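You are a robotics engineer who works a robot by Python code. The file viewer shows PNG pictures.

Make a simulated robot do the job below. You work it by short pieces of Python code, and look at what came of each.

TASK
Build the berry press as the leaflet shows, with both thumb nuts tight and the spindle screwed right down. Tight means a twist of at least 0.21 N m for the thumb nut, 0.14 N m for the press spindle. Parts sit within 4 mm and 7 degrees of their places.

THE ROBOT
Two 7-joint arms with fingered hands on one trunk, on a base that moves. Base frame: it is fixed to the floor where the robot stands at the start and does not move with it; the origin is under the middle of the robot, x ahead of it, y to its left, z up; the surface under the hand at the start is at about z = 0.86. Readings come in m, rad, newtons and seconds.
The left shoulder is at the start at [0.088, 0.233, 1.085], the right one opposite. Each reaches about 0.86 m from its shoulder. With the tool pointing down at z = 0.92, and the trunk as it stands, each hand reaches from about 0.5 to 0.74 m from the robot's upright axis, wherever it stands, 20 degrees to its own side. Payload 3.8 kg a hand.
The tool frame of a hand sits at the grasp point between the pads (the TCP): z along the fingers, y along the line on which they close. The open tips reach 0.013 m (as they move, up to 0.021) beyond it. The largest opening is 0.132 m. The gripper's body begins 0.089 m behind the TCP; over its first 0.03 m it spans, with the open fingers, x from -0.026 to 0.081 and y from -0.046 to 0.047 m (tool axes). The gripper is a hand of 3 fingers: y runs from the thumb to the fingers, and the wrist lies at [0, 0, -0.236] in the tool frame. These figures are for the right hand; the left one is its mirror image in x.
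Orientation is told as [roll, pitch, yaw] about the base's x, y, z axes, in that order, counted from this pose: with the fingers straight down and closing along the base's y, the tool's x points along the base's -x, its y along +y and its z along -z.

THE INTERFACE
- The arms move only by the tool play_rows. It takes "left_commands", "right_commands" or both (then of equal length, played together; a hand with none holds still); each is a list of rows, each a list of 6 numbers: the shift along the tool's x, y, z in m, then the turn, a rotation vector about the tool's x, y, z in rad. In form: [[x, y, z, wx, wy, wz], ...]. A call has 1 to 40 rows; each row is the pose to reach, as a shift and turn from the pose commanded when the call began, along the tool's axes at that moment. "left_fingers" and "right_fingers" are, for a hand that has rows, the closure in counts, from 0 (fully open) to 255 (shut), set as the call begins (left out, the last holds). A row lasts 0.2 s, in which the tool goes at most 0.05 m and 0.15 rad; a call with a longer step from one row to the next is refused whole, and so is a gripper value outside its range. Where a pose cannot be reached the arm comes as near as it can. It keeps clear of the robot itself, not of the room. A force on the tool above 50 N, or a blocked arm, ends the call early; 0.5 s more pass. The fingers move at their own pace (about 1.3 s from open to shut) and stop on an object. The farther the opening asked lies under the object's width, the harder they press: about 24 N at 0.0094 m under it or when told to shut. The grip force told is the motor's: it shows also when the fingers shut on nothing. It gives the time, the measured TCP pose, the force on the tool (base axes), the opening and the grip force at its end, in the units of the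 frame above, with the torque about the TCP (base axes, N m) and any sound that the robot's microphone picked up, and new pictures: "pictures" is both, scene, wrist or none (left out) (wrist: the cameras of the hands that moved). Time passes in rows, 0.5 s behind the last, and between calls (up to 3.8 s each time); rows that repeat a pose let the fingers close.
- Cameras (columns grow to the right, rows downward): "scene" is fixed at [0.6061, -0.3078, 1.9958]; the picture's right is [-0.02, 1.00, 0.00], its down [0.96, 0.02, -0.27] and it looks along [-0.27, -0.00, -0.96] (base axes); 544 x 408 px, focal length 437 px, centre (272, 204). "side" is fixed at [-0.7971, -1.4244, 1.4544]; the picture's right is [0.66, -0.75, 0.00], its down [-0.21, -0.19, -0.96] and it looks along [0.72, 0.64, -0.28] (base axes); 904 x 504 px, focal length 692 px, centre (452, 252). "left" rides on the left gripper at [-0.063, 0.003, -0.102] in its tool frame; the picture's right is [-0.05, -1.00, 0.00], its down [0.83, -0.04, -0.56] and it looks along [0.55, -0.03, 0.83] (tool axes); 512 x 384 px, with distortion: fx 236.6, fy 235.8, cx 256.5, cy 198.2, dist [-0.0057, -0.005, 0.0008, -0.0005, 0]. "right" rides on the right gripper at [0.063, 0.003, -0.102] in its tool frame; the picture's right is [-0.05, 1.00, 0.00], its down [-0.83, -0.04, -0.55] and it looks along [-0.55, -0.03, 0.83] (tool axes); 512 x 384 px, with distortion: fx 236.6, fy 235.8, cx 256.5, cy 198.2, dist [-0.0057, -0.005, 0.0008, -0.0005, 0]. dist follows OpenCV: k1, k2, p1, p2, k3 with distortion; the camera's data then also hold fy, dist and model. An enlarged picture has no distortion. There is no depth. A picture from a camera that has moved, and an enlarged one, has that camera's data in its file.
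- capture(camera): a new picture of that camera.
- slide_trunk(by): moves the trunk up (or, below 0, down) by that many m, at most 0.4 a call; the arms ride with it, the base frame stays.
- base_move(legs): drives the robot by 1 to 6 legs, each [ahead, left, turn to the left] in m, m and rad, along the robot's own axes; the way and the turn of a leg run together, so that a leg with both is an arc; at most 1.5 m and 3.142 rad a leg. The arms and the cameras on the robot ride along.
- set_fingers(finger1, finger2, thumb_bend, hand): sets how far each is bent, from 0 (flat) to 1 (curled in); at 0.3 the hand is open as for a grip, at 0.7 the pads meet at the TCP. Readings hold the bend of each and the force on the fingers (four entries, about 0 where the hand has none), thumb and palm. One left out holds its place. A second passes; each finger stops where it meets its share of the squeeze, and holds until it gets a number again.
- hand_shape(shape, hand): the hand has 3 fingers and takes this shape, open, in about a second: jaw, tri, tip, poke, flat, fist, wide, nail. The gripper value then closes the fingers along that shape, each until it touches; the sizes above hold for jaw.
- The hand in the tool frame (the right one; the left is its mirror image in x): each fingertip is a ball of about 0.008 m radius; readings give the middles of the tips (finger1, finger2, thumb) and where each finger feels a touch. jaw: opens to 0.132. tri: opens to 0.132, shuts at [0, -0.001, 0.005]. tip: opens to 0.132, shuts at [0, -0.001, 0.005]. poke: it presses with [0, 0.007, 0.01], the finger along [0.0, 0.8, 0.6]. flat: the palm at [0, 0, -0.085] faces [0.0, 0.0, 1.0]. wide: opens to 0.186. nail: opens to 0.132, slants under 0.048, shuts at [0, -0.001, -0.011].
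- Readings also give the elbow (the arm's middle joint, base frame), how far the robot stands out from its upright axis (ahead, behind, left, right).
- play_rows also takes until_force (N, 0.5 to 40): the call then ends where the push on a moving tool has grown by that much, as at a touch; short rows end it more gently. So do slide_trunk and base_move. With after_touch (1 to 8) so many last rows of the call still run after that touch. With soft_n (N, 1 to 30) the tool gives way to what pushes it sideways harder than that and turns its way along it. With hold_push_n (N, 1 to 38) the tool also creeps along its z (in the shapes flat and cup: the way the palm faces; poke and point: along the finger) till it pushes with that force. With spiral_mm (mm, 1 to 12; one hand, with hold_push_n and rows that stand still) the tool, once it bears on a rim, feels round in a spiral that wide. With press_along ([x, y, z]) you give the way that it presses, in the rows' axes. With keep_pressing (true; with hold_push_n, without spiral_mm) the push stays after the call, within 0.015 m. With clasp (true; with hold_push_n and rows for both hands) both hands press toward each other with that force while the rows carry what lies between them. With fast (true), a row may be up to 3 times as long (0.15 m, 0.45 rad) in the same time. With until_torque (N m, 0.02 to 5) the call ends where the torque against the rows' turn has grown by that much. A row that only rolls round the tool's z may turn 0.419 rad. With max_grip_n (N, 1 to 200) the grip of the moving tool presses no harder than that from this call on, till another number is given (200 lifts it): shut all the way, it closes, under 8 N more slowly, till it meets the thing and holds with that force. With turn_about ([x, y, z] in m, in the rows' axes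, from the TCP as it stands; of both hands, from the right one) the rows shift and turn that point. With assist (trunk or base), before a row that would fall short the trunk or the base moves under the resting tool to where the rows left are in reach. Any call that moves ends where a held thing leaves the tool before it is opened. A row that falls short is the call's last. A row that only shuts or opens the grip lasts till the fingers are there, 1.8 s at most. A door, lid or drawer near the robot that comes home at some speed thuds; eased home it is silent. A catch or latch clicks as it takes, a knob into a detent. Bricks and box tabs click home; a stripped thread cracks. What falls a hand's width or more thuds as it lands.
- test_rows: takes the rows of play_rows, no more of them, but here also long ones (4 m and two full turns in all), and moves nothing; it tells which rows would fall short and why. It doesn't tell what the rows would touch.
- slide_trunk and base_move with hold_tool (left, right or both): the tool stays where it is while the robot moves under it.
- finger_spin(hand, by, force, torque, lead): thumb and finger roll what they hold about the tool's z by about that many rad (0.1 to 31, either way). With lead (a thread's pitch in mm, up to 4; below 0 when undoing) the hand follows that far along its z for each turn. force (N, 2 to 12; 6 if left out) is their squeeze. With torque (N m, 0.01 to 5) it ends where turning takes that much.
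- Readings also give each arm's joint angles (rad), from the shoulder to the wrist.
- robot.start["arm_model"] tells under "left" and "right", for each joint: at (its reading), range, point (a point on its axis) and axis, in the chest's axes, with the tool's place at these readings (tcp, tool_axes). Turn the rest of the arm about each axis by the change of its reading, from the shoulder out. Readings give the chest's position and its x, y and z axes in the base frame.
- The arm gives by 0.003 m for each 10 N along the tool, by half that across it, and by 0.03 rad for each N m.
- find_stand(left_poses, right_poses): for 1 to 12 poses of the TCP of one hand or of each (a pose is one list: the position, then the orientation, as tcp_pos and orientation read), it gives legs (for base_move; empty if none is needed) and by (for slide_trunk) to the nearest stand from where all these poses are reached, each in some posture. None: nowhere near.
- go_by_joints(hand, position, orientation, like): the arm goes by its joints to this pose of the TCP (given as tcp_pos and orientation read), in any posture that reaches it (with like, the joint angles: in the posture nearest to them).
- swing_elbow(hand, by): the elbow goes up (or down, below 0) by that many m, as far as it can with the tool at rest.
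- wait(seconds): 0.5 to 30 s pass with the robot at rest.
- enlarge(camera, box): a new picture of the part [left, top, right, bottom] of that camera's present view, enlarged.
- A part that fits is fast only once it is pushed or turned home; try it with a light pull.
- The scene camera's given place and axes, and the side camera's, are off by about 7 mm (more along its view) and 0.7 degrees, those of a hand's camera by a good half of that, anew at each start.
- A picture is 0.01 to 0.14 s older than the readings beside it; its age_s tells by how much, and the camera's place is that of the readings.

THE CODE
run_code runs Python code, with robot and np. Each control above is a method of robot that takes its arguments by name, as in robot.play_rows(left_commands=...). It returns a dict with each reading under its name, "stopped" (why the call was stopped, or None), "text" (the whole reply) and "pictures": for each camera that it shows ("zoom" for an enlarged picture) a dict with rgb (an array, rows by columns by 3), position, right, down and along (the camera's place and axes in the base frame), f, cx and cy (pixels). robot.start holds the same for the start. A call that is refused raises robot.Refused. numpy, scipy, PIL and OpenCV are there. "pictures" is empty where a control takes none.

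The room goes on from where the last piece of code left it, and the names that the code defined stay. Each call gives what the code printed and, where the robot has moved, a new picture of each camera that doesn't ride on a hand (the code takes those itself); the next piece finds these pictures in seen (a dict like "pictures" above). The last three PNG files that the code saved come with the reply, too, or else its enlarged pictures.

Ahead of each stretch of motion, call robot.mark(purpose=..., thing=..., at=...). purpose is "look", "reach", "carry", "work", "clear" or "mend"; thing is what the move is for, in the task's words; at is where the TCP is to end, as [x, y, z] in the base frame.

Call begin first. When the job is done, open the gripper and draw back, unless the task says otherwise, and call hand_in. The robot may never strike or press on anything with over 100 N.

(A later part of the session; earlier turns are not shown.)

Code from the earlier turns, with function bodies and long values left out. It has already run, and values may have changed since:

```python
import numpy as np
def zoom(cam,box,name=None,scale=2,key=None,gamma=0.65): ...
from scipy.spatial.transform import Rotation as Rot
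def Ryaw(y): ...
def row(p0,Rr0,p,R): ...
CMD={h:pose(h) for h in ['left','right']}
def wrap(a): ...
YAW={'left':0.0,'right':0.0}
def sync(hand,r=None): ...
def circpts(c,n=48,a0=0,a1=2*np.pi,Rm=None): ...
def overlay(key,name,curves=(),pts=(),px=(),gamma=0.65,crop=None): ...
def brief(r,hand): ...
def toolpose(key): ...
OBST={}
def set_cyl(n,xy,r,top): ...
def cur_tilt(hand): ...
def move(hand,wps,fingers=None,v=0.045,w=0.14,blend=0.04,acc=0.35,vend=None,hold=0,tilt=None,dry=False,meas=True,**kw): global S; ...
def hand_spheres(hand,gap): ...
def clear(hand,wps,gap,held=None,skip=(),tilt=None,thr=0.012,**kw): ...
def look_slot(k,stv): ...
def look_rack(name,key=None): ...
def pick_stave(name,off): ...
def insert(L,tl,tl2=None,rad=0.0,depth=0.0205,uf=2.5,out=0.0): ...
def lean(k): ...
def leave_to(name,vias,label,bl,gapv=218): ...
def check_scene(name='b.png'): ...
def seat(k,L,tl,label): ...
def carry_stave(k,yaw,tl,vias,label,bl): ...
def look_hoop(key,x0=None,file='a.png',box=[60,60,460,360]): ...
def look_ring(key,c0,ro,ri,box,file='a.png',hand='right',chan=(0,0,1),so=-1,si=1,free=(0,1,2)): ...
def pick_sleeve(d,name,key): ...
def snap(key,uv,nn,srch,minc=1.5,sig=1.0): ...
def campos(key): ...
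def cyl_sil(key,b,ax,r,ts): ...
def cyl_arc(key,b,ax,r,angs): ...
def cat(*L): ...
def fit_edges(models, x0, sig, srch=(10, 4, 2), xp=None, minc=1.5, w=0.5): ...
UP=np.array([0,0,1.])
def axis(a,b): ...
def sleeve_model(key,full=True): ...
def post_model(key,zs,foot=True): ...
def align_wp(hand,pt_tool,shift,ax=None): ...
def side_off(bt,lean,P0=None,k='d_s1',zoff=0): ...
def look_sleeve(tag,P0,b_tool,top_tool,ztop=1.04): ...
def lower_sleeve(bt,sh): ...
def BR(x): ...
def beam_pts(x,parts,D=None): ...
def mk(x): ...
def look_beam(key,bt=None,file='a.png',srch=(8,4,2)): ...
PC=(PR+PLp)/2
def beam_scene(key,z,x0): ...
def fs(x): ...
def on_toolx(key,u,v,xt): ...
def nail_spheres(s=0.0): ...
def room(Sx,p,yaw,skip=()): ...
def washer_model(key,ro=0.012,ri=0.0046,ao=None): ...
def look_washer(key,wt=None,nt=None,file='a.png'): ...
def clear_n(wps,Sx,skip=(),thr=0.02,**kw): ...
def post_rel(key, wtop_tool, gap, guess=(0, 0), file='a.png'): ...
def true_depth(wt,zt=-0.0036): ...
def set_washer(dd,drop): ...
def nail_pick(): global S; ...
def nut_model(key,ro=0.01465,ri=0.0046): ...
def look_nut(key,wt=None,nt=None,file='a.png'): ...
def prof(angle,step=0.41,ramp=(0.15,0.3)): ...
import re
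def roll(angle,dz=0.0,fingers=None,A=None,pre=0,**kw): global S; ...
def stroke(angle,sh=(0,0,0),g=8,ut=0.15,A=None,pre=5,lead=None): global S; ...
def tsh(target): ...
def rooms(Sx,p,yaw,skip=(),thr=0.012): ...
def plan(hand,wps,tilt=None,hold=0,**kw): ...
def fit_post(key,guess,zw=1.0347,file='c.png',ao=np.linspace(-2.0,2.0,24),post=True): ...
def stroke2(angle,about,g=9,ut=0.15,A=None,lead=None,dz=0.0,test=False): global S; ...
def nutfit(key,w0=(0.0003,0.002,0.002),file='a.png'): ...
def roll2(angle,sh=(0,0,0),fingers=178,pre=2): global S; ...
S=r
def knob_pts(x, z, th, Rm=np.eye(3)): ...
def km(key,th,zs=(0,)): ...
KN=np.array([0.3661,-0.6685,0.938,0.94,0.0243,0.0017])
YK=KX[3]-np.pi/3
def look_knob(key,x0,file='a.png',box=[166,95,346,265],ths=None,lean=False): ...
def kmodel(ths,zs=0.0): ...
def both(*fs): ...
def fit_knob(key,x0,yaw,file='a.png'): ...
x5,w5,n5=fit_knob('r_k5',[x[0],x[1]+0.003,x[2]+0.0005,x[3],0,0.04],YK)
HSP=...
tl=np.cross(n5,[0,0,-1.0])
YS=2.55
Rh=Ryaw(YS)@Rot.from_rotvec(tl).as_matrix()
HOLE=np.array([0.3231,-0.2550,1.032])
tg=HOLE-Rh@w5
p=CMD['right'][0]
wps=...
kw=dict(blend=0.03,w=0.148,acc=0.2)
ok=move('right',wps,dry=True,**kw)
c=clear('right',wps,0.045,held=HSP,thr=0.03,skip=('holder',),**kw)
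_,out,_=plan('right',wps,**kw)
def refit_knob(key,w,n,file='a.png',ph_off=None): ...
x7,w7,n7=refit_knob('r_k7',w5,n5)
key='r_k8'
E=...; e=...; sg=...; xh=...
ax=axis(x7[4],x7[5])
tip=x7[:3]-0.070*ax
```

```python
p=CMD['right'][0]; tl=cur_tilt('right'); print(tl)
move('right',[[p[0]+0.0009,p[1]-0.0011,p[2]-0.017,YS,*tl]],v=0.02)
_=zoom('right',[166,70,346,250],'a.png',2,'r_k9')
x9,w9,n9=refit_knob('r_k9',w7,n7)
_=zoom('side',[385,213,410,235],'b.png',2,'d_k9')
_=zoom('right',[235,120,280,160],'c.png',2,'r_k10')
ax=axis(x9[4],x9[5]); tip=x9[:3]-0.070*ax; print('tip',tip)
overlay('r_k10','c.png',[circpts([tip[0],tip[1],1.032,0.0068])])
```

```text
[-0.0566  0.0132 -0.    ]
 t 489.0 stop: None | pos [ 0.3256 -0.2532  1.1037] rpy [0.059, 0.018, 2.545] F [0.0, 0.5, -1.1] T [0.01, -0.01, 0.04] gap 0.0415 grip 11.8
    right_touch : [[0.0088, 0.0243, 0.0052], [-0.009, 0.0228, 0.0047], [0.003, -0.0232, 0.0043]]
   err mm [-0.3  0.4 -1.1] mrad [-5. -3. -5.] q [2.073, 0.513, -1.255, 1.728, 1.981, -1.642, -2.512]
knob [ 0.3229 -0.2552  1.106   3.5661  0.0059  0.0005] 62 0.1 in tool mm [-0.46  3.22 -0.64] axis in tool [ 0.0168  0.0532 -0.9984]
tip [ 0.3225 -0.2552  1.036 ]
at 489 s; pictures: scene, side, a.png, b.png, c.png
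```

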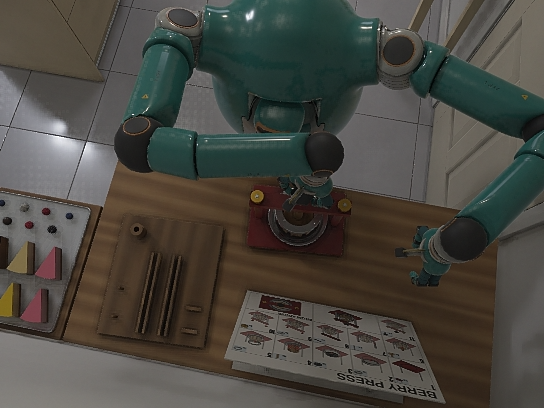

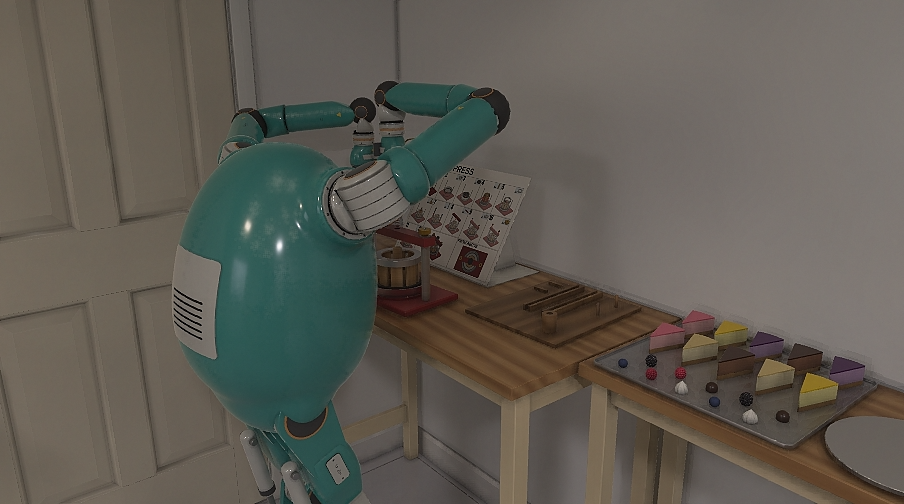

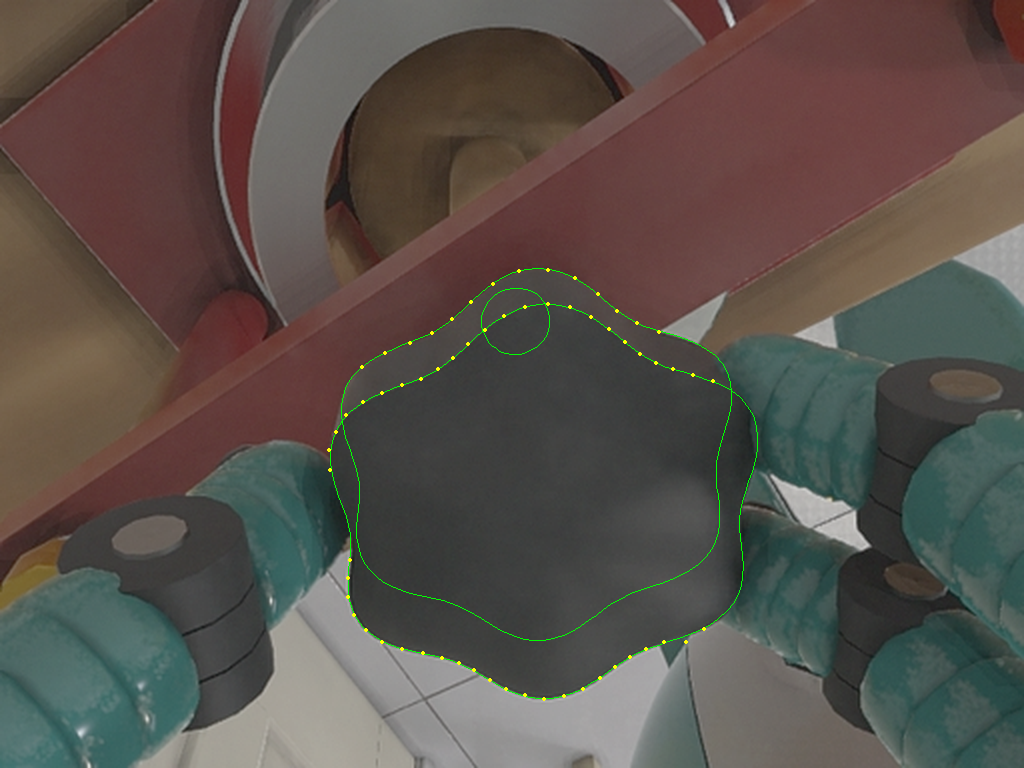

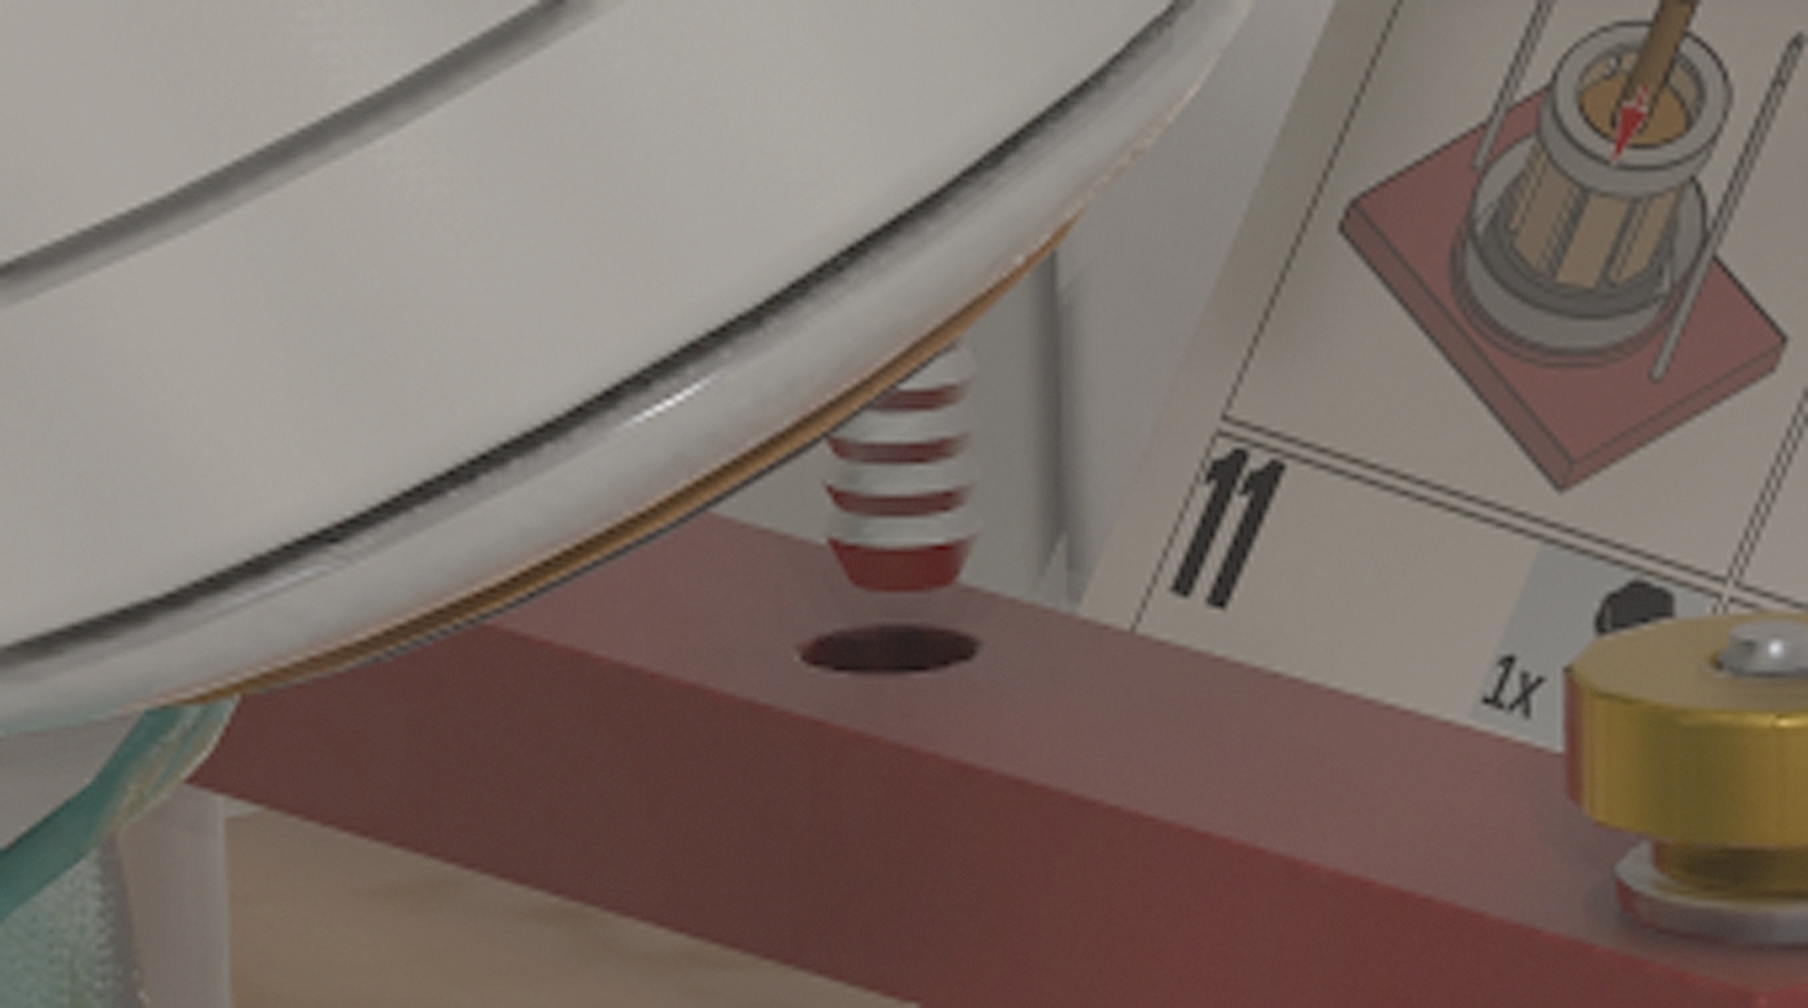

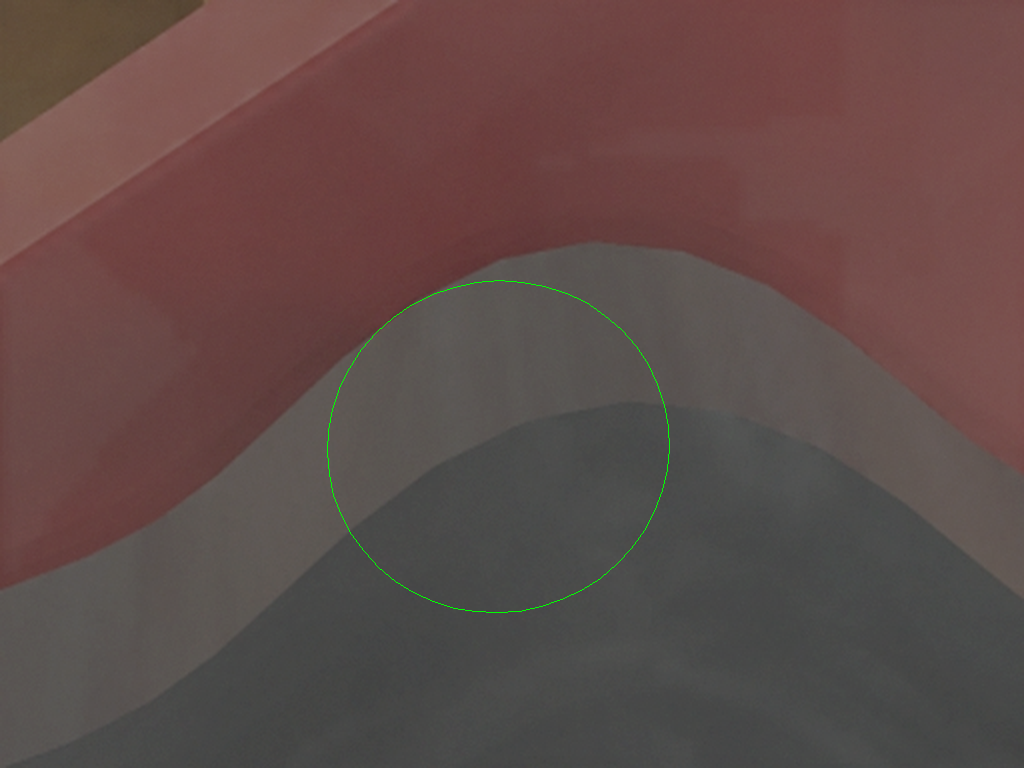

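```python
p=CMD['right'][0]; tl=cur_tilt('right')
tg=[p[0]-0.0009,p[1]+0.0006]
move('right',[[*tg,p[2]-0.003,YS,*tl],[*tg,p[2]-0.044,YS,*tl]],v=0.004,blend=0.002,until_force=2)
_=zoom('right',[166,70,346,250],'a.png',2,'r_k11')
x11,w11,n11=refit_knob('r_k11',w9,n9)
_=zoom('side',[375,210,420,260],'b.png',2,'d_k11')
```

```text
t 491.5 stop: stopped in row 10 (right hand): the force on the tool changed by as much as was asked; the commanded pose now lies on the row's line, as far along as the tool got | pos [ 0.3239 -0.2522  1.0746] rpy [0.057, 0.019, 2.546] F [-0.3, -0.9, 0.3] T [0.05, -0.03, 0.0] gap 0.0415 grip 11.7
    right_touch : [[0.0094, 0.0236, 0.0043], [-0.0095, 0.0236, 0.0046], [0.002, -0.0236, 0.0041]]
knob [ 0.3206 -0.2553  1.077   3.5626  0.0033 -0.0058] 62 0.1 in tool mm [-0.38  3.4  -0.79] axis in tool [ 0.0178  0.0581 -0.9982]
at 491 s; pictures: scene, side, a.png, b.png
```

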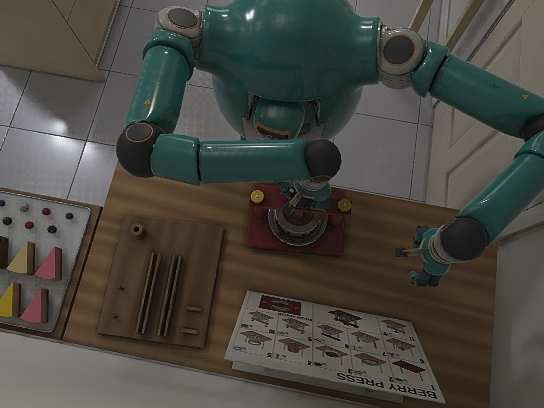

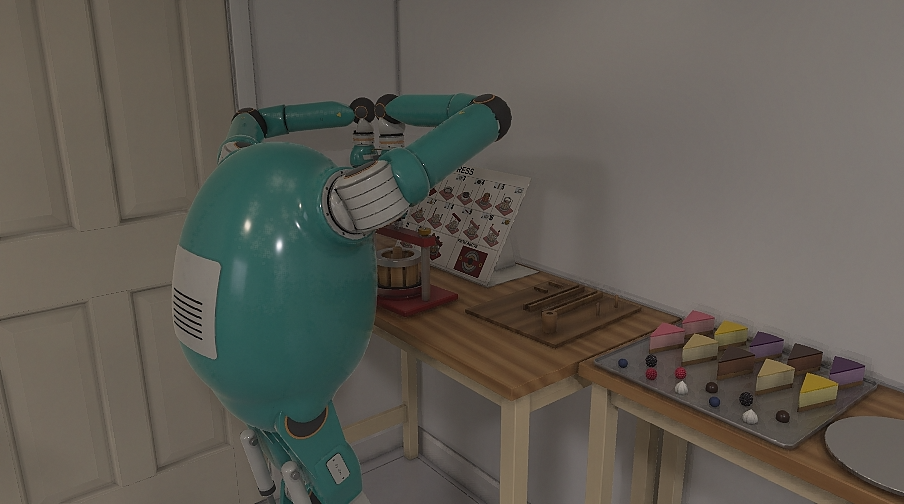

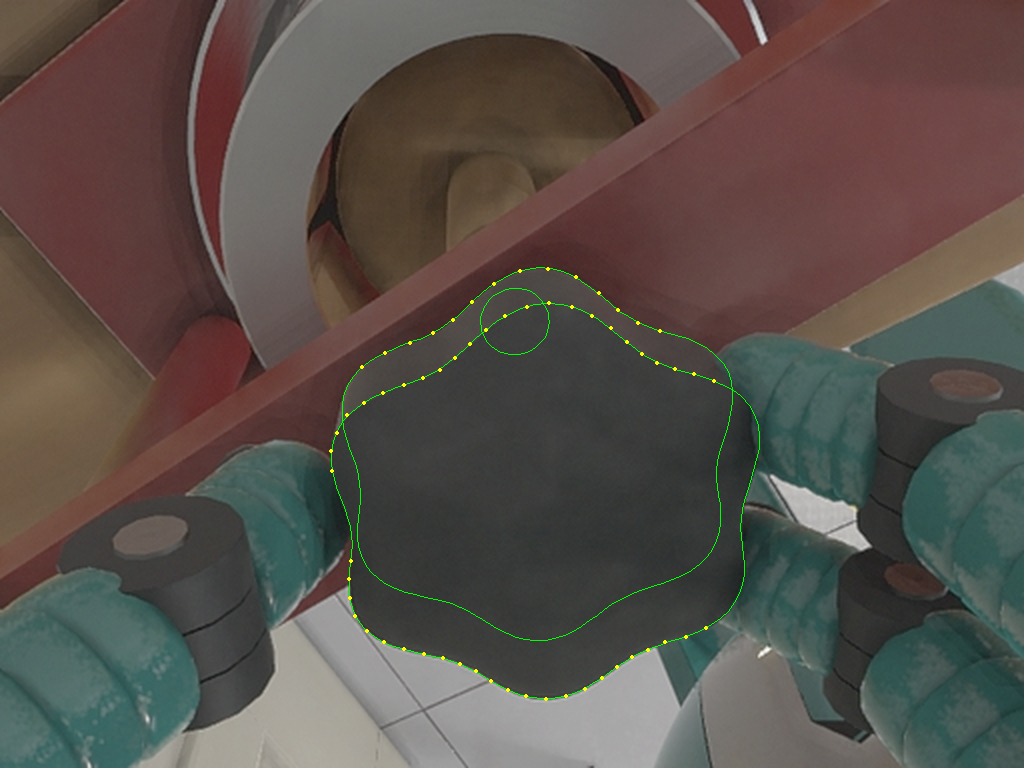

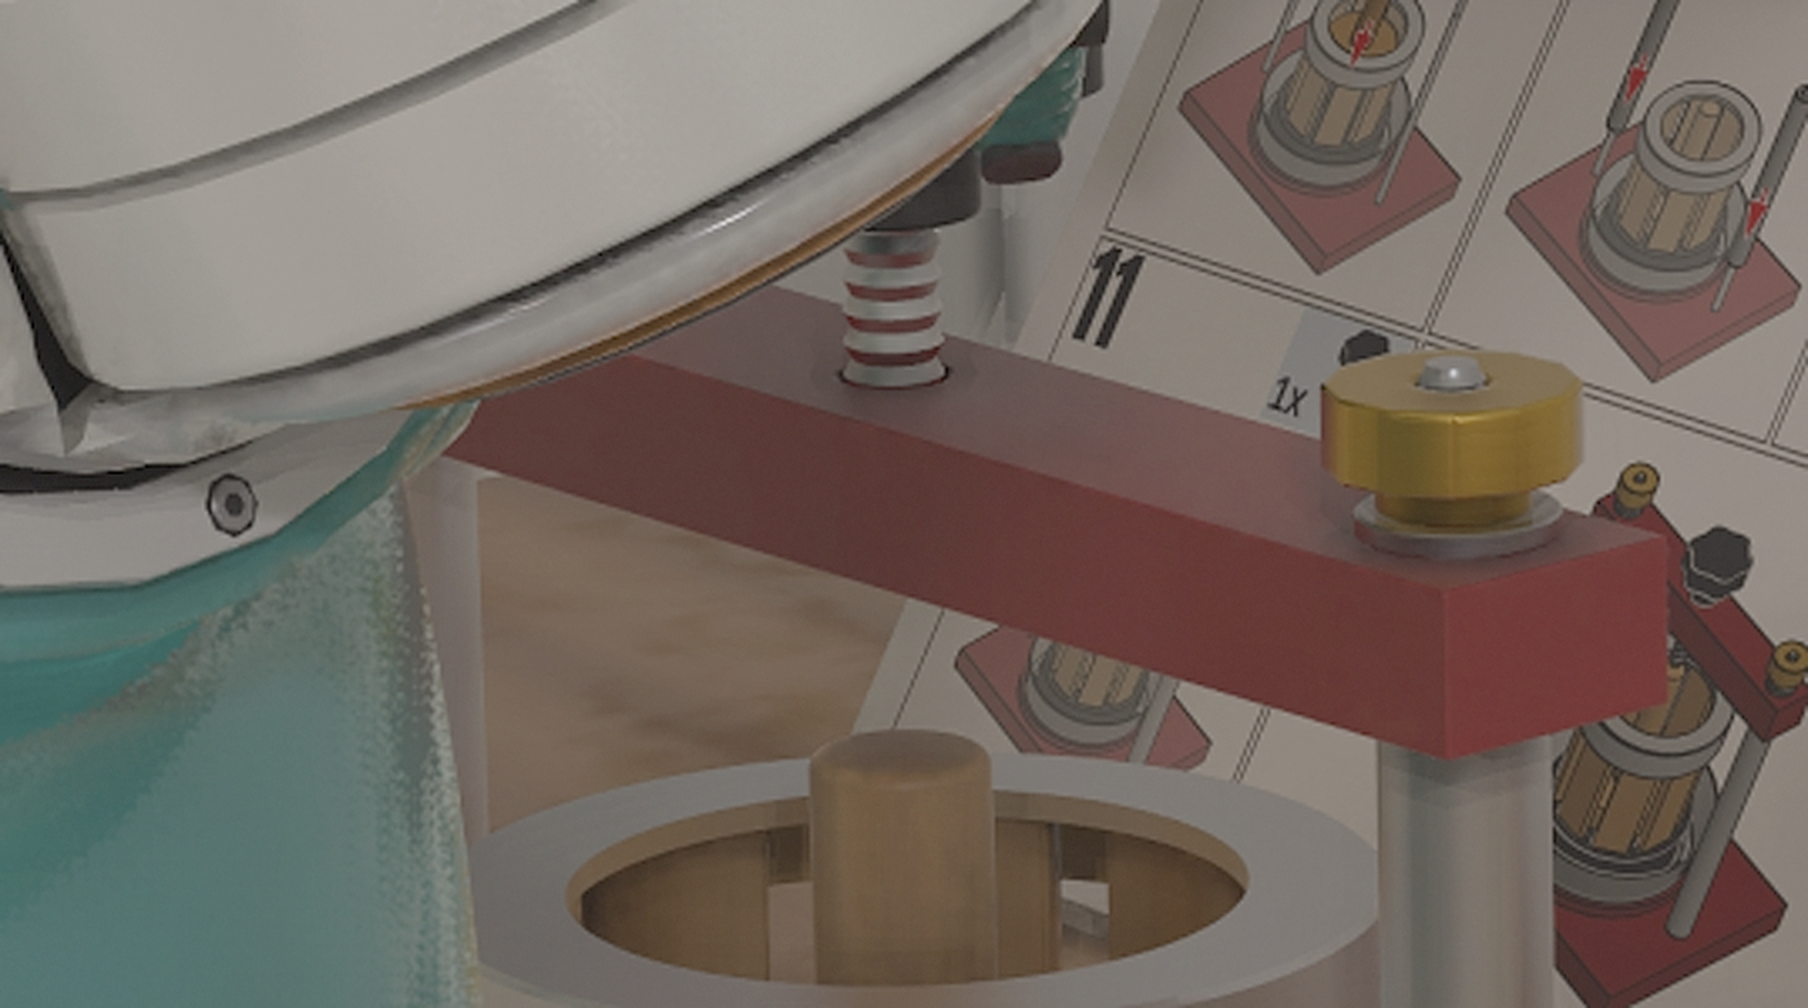

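```python
LS=0.004/(2*np.pi)
def stroke_ax(A,about,n,lead,g=12,ut=0.1,dz=0.0,test=False):
    global S
    d=-np.array(n)/np.linalg.norm(n)
    rows=[[float(v) for v in (*(d*(dz+lead*a)),*(d*a))] for a in A]; about=[float(v) for v in about]
    if test:
        print(robot.test_rows(right_commands=rows,turn_about=about)['text'][:400]); return
    y0=YAW['right']; r=robot.play_rows(right_commands=rows,right_fingers=255,max_grip_n=g,until_torque=ut,turn_about=about); S=r; brief(r,'right')
    dy=-wrap(r['right_orientation'][2]-y0); gs=A[-1]
    if r['stopped']:
        m=re.search(r'row (\d+)',r['stopped']); i=int(m.group(1))-1 if m else len(A)//2; gs=A[min(max(i,0),len(A)-1)]
    dy=gs+wrap(dy-gs); YAW['right']=y0-dy; sync('right')
    print('   turned',round(dy,3),'yaw',round(YAW['right'],3),'q',r['right_joint angles'],'ff',r['right_finger forces'],'elbow',r['right_elbow']); return dy
nS=np.array([0.0165,0.056,-0.998]); ab=np.array([-0.0004,0.0034,-0.0008])
A=prof(5.2,step=0.3,ramp=(0.1,0.2)); stroke_ax(A,ab,nS,LS,test=True)
robot.mark(purpose='work',thing='press spindle',at=[0.3231,-0.255,1.056])
try:
    tot3=stroke_ax(A,ab,nS,LS,dz=0.0003)
except robot.Refused as e:
    print('refused',e)
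    A=prof(5.2,step=0.147,ramp=(0.08,)); tot3=stroke_ax(A,ab,nS,LS,dz=0.0003)
_=zoom('right',[166,70,346,250],'a.png',2,'r_k12')
x12,w12,n12=refit_knob('r_k12',w11,n11)
_=zoom('side',[375,210,420,260],'b.png',2,'d_k12')
```

```text
every row is in reach
right fingertips at the last pose, as now bent (base frame): [[0.346, -0.272, 1.068], [0.324, -0.283, 1.068], [0.307, -0.226, 1.066]]
 t 495.9 stop: None | pos [ 0.3202 -0.2548  1.0721] rpy [0.056, 0.013, -2.659] F [0.1, -3.0, -1.2] T [0.03, -0.02, 0.03] gap 0.0413 grip 12.1
    right_touch : [[0.0098, 0.024, 0.0049], [-0.0088, 0.024, 0.0049], [0.0019, -0.0228, 0.0047]]
   turned 5.209 yaw -2.659 q [2.592, 0.497, -1.916, 1.831, 2.398, -1.042, 2.419] ff [7.7, 6.9, 0.0, 0.0, 10.1, 0.0] elbow [0.2258, -0.4941, 1.4475]
knob [ 0.3213 -0.2572  1.0737 -1.6449  0.0022  0.0036] 60 0.1 in tool mm [-0.42  3.68 -0.6 ] axis in tool [ 0.0112  0.0531 -0.9985]
at 496 s; pictures: scene, side, a.png, b.png
```

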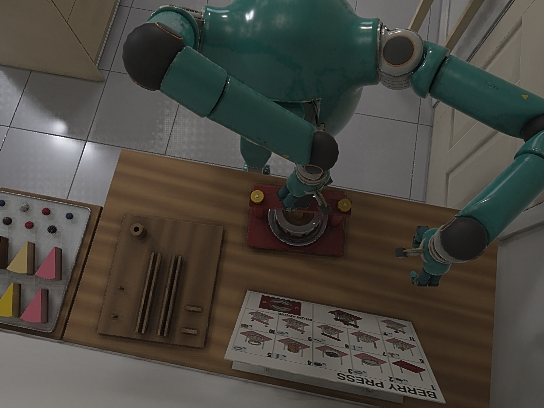

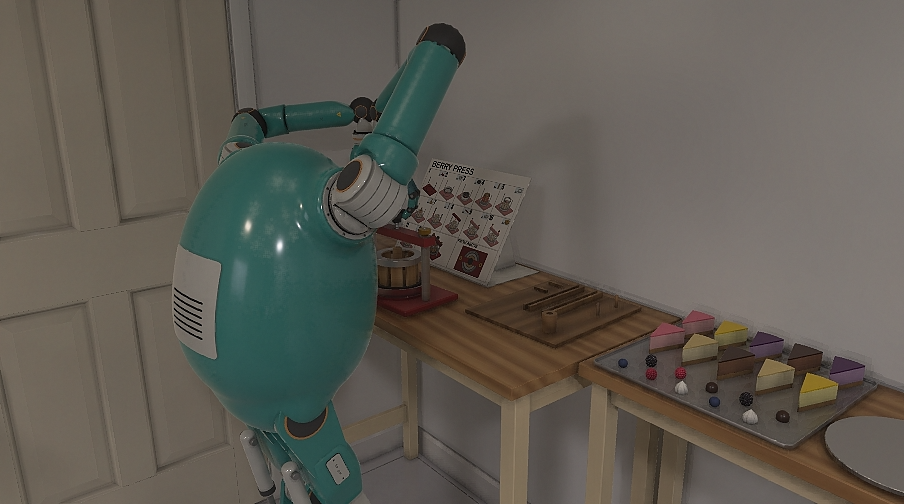

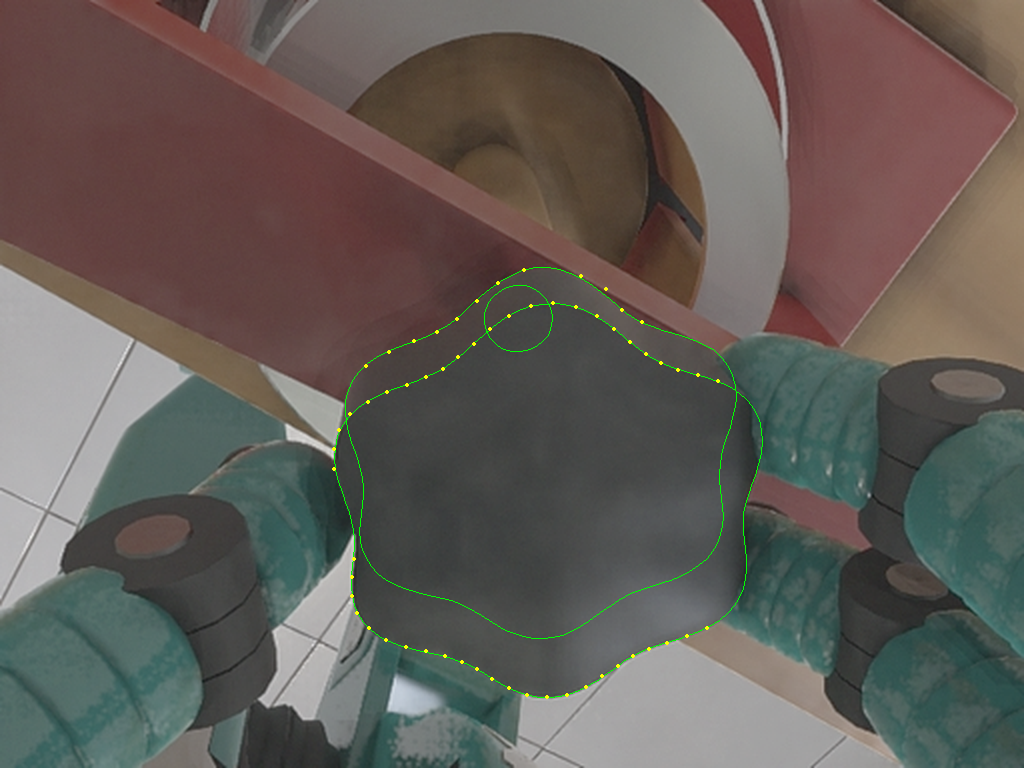

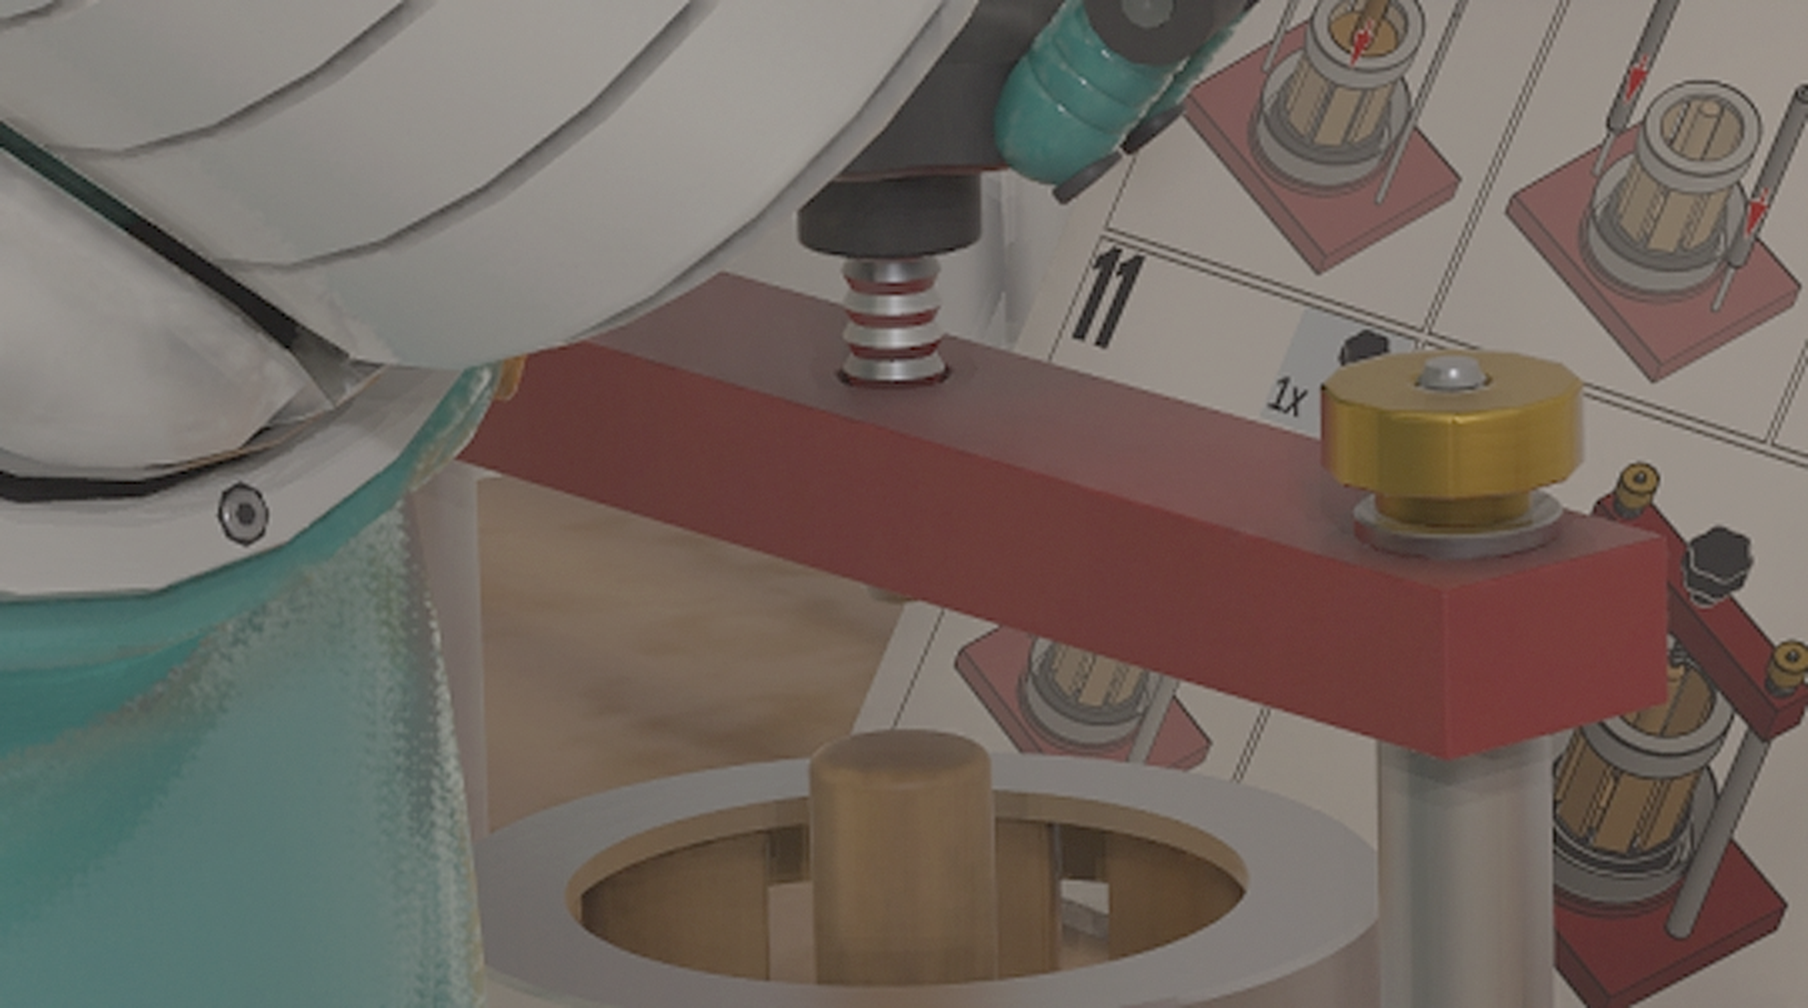

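```python
def windback(angle,dp,fingers=131,pre=2):
    global S
    p0,R0_=CMD['right']; y0=YAW['right']; t0=cur_tilt('right'); A=np.r_[[0]*pre,prof(angle,step=0.4)]; rows=[]; prev=np.zeros(3)
    for i,a in enumerate(A):
        s=float(np.clip(i/(pre+1),0,1)); R=Ryaw(y0-a)@Rot.from_rotvec(t0*(1-s)).as_matrix(); r_=row(p0,R0_,p0+s*np.array(dp),R)
        rv=np.array(r_[3:]); n=np.linalg.norm(rv)
        if n>1e-6:
            alt=rv*(1-2*np.pi/n)
            if np.linalg.norm(alt-prev)<np.linalg.norm(rv-prev): rv=alt
        prev=rv; rows.append([float(v) for v in (*r_[:3],*rv)])
    r=robot.play_rows(right_commands=rows,right_fingers=fingers); S=r; brief(r,'right'); assert not r['stopped']
    YAW['right']=y0-A[-1]; sync('right'); print('   yaw',round(YAW['right'],3),'q',r['right_joint angles'],'ff',r['right_finger forces'])
p,R=toolpose('r_k12'); dp=R@w12+[0,0.0004,-0.001]; print(dp)
PHW=x12[3]
windback(-5*np.pi/3,dp)
def knob_now(key,file='a.png'):
    zoom('right',[166,95,346,265],file,2,key); p,R=toolpose(key); yaw=YAW['right']
    x,w,n=fit_knob(key,[*(p+R@np.array([0,0,-0.001])),PHW,0,0],yaw,file); print('   phase',round((x[3]-yaw+0.5)%(np.pi/3)-0.5,3)); return x,w,n
xk,wk,nk=knob_now('r_k13')
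```

```text
[ 0.0013 -0.003  -0.0002]
 t 500.6 stop: None | pos [ 0.3227 -0.2564  1.0705] rpy [-0.003, -0.001, 2.588] F [0.1, -0.7, 0.1] T [0.0, 0.01, -0.02] gap 0.0638 grip 0.0
   yaw 2.588 q [1.922, 0.518, -1.178, 1.834, 1.841, -1.632, -2.485] ff [0.0, 0.0, 0.1, 0.0, 0.0, 0.0]
knob [ 0.3213 -0.2546  1.0734 -1.6449  0.0028 -0.0055] 62 0.09 in tool mm [-0.45  0.22 -1.46] axis in tool [-0.0016 -0.0027 -1.    ]
   phase -0.044
at 501 s; pictures: scene, side, a.png
```

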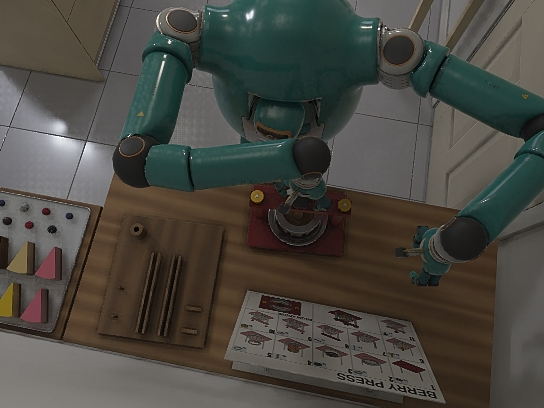

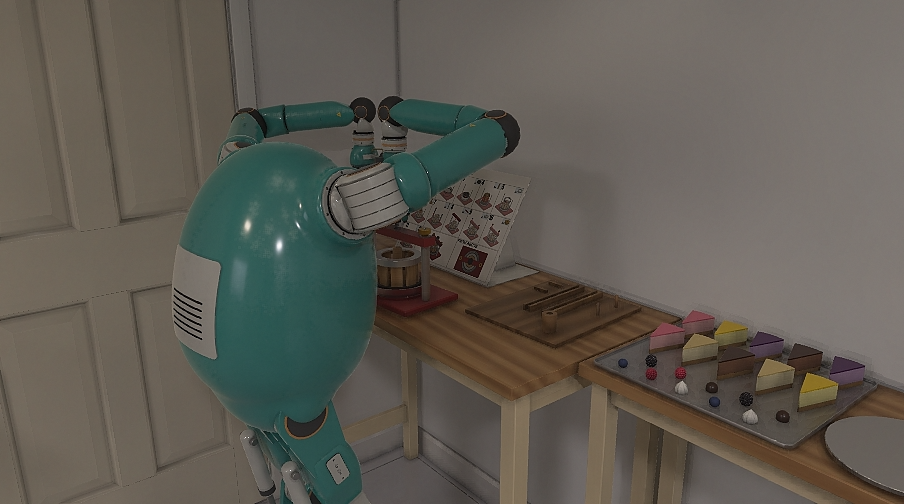

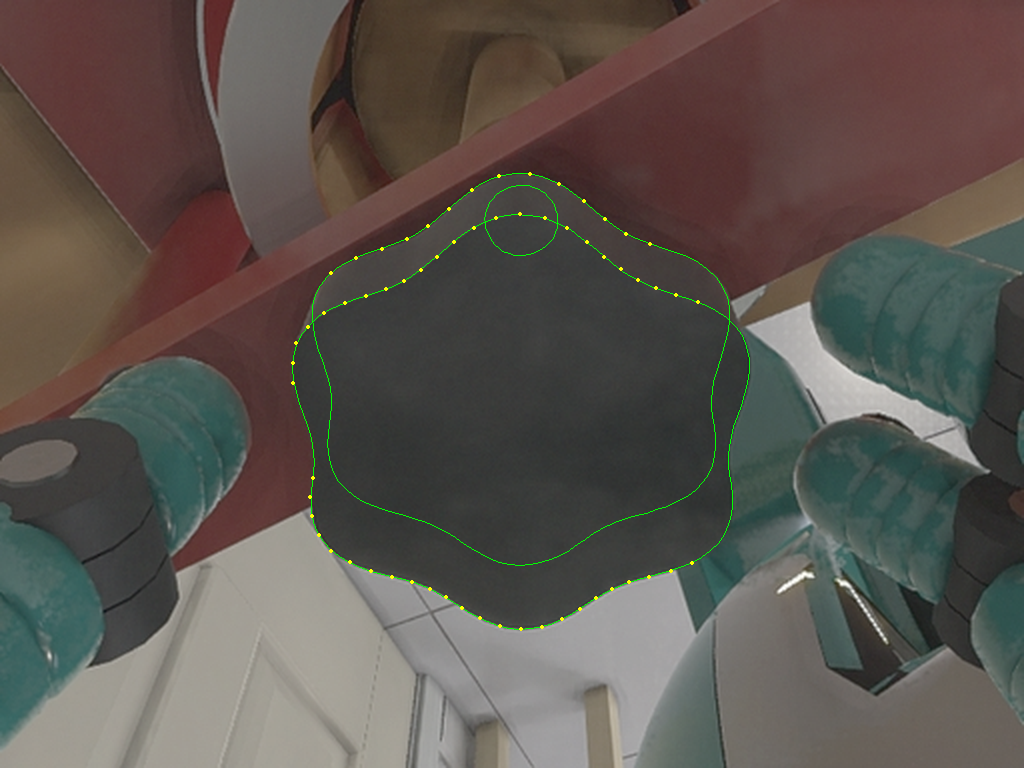

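```python
d=stroke(5*np.pi/3,(wk[0]*0.5,wk[1]*0.8,-0.0005),g=8,ut=0.1,lead=LS,pre=5); tot3+=d; print(tot3)
PHW=xk[3]-d
xk,wk,nk=knob_now('r_k14')
_=zoom('side',[375,210,420,260],'b.png',2,'d_k14')
```

```text
t 505.8 stop: None | pos [ 0.3224 -0.2572  1.068 ] rpy [0.003, -0.001, -2.651] F [-0.4, -2.6, 0.6] T [-0.04, -0.02, 0.01] gap 0.0417 grip 8.2
    right_touch : [[0.009, 0.0203, 0.0044], [-0.0085, 0.0197, 0.0046], [0.0033, -0.0262, 0.0039]]
   turned 5.239 yaw -2.651 q [2.546, 0.541, -1.894, 1.843, 2.386, -1.038, 2.402] ff [5.0, 4.8, 0.0, 0.0, 6.4, 0.1]
10.448
knob [ 0.3208 -0.2567  1.0706 -6.8962  0.0057  0.0032] 58 0.1 in tool mm [-0.24  0.05 -1.38] axis in tool [ 0.0025  0.0009 -1.    ]
   phase -0.056
at 506 s; pictures: scene, side, a.png, b.png
```

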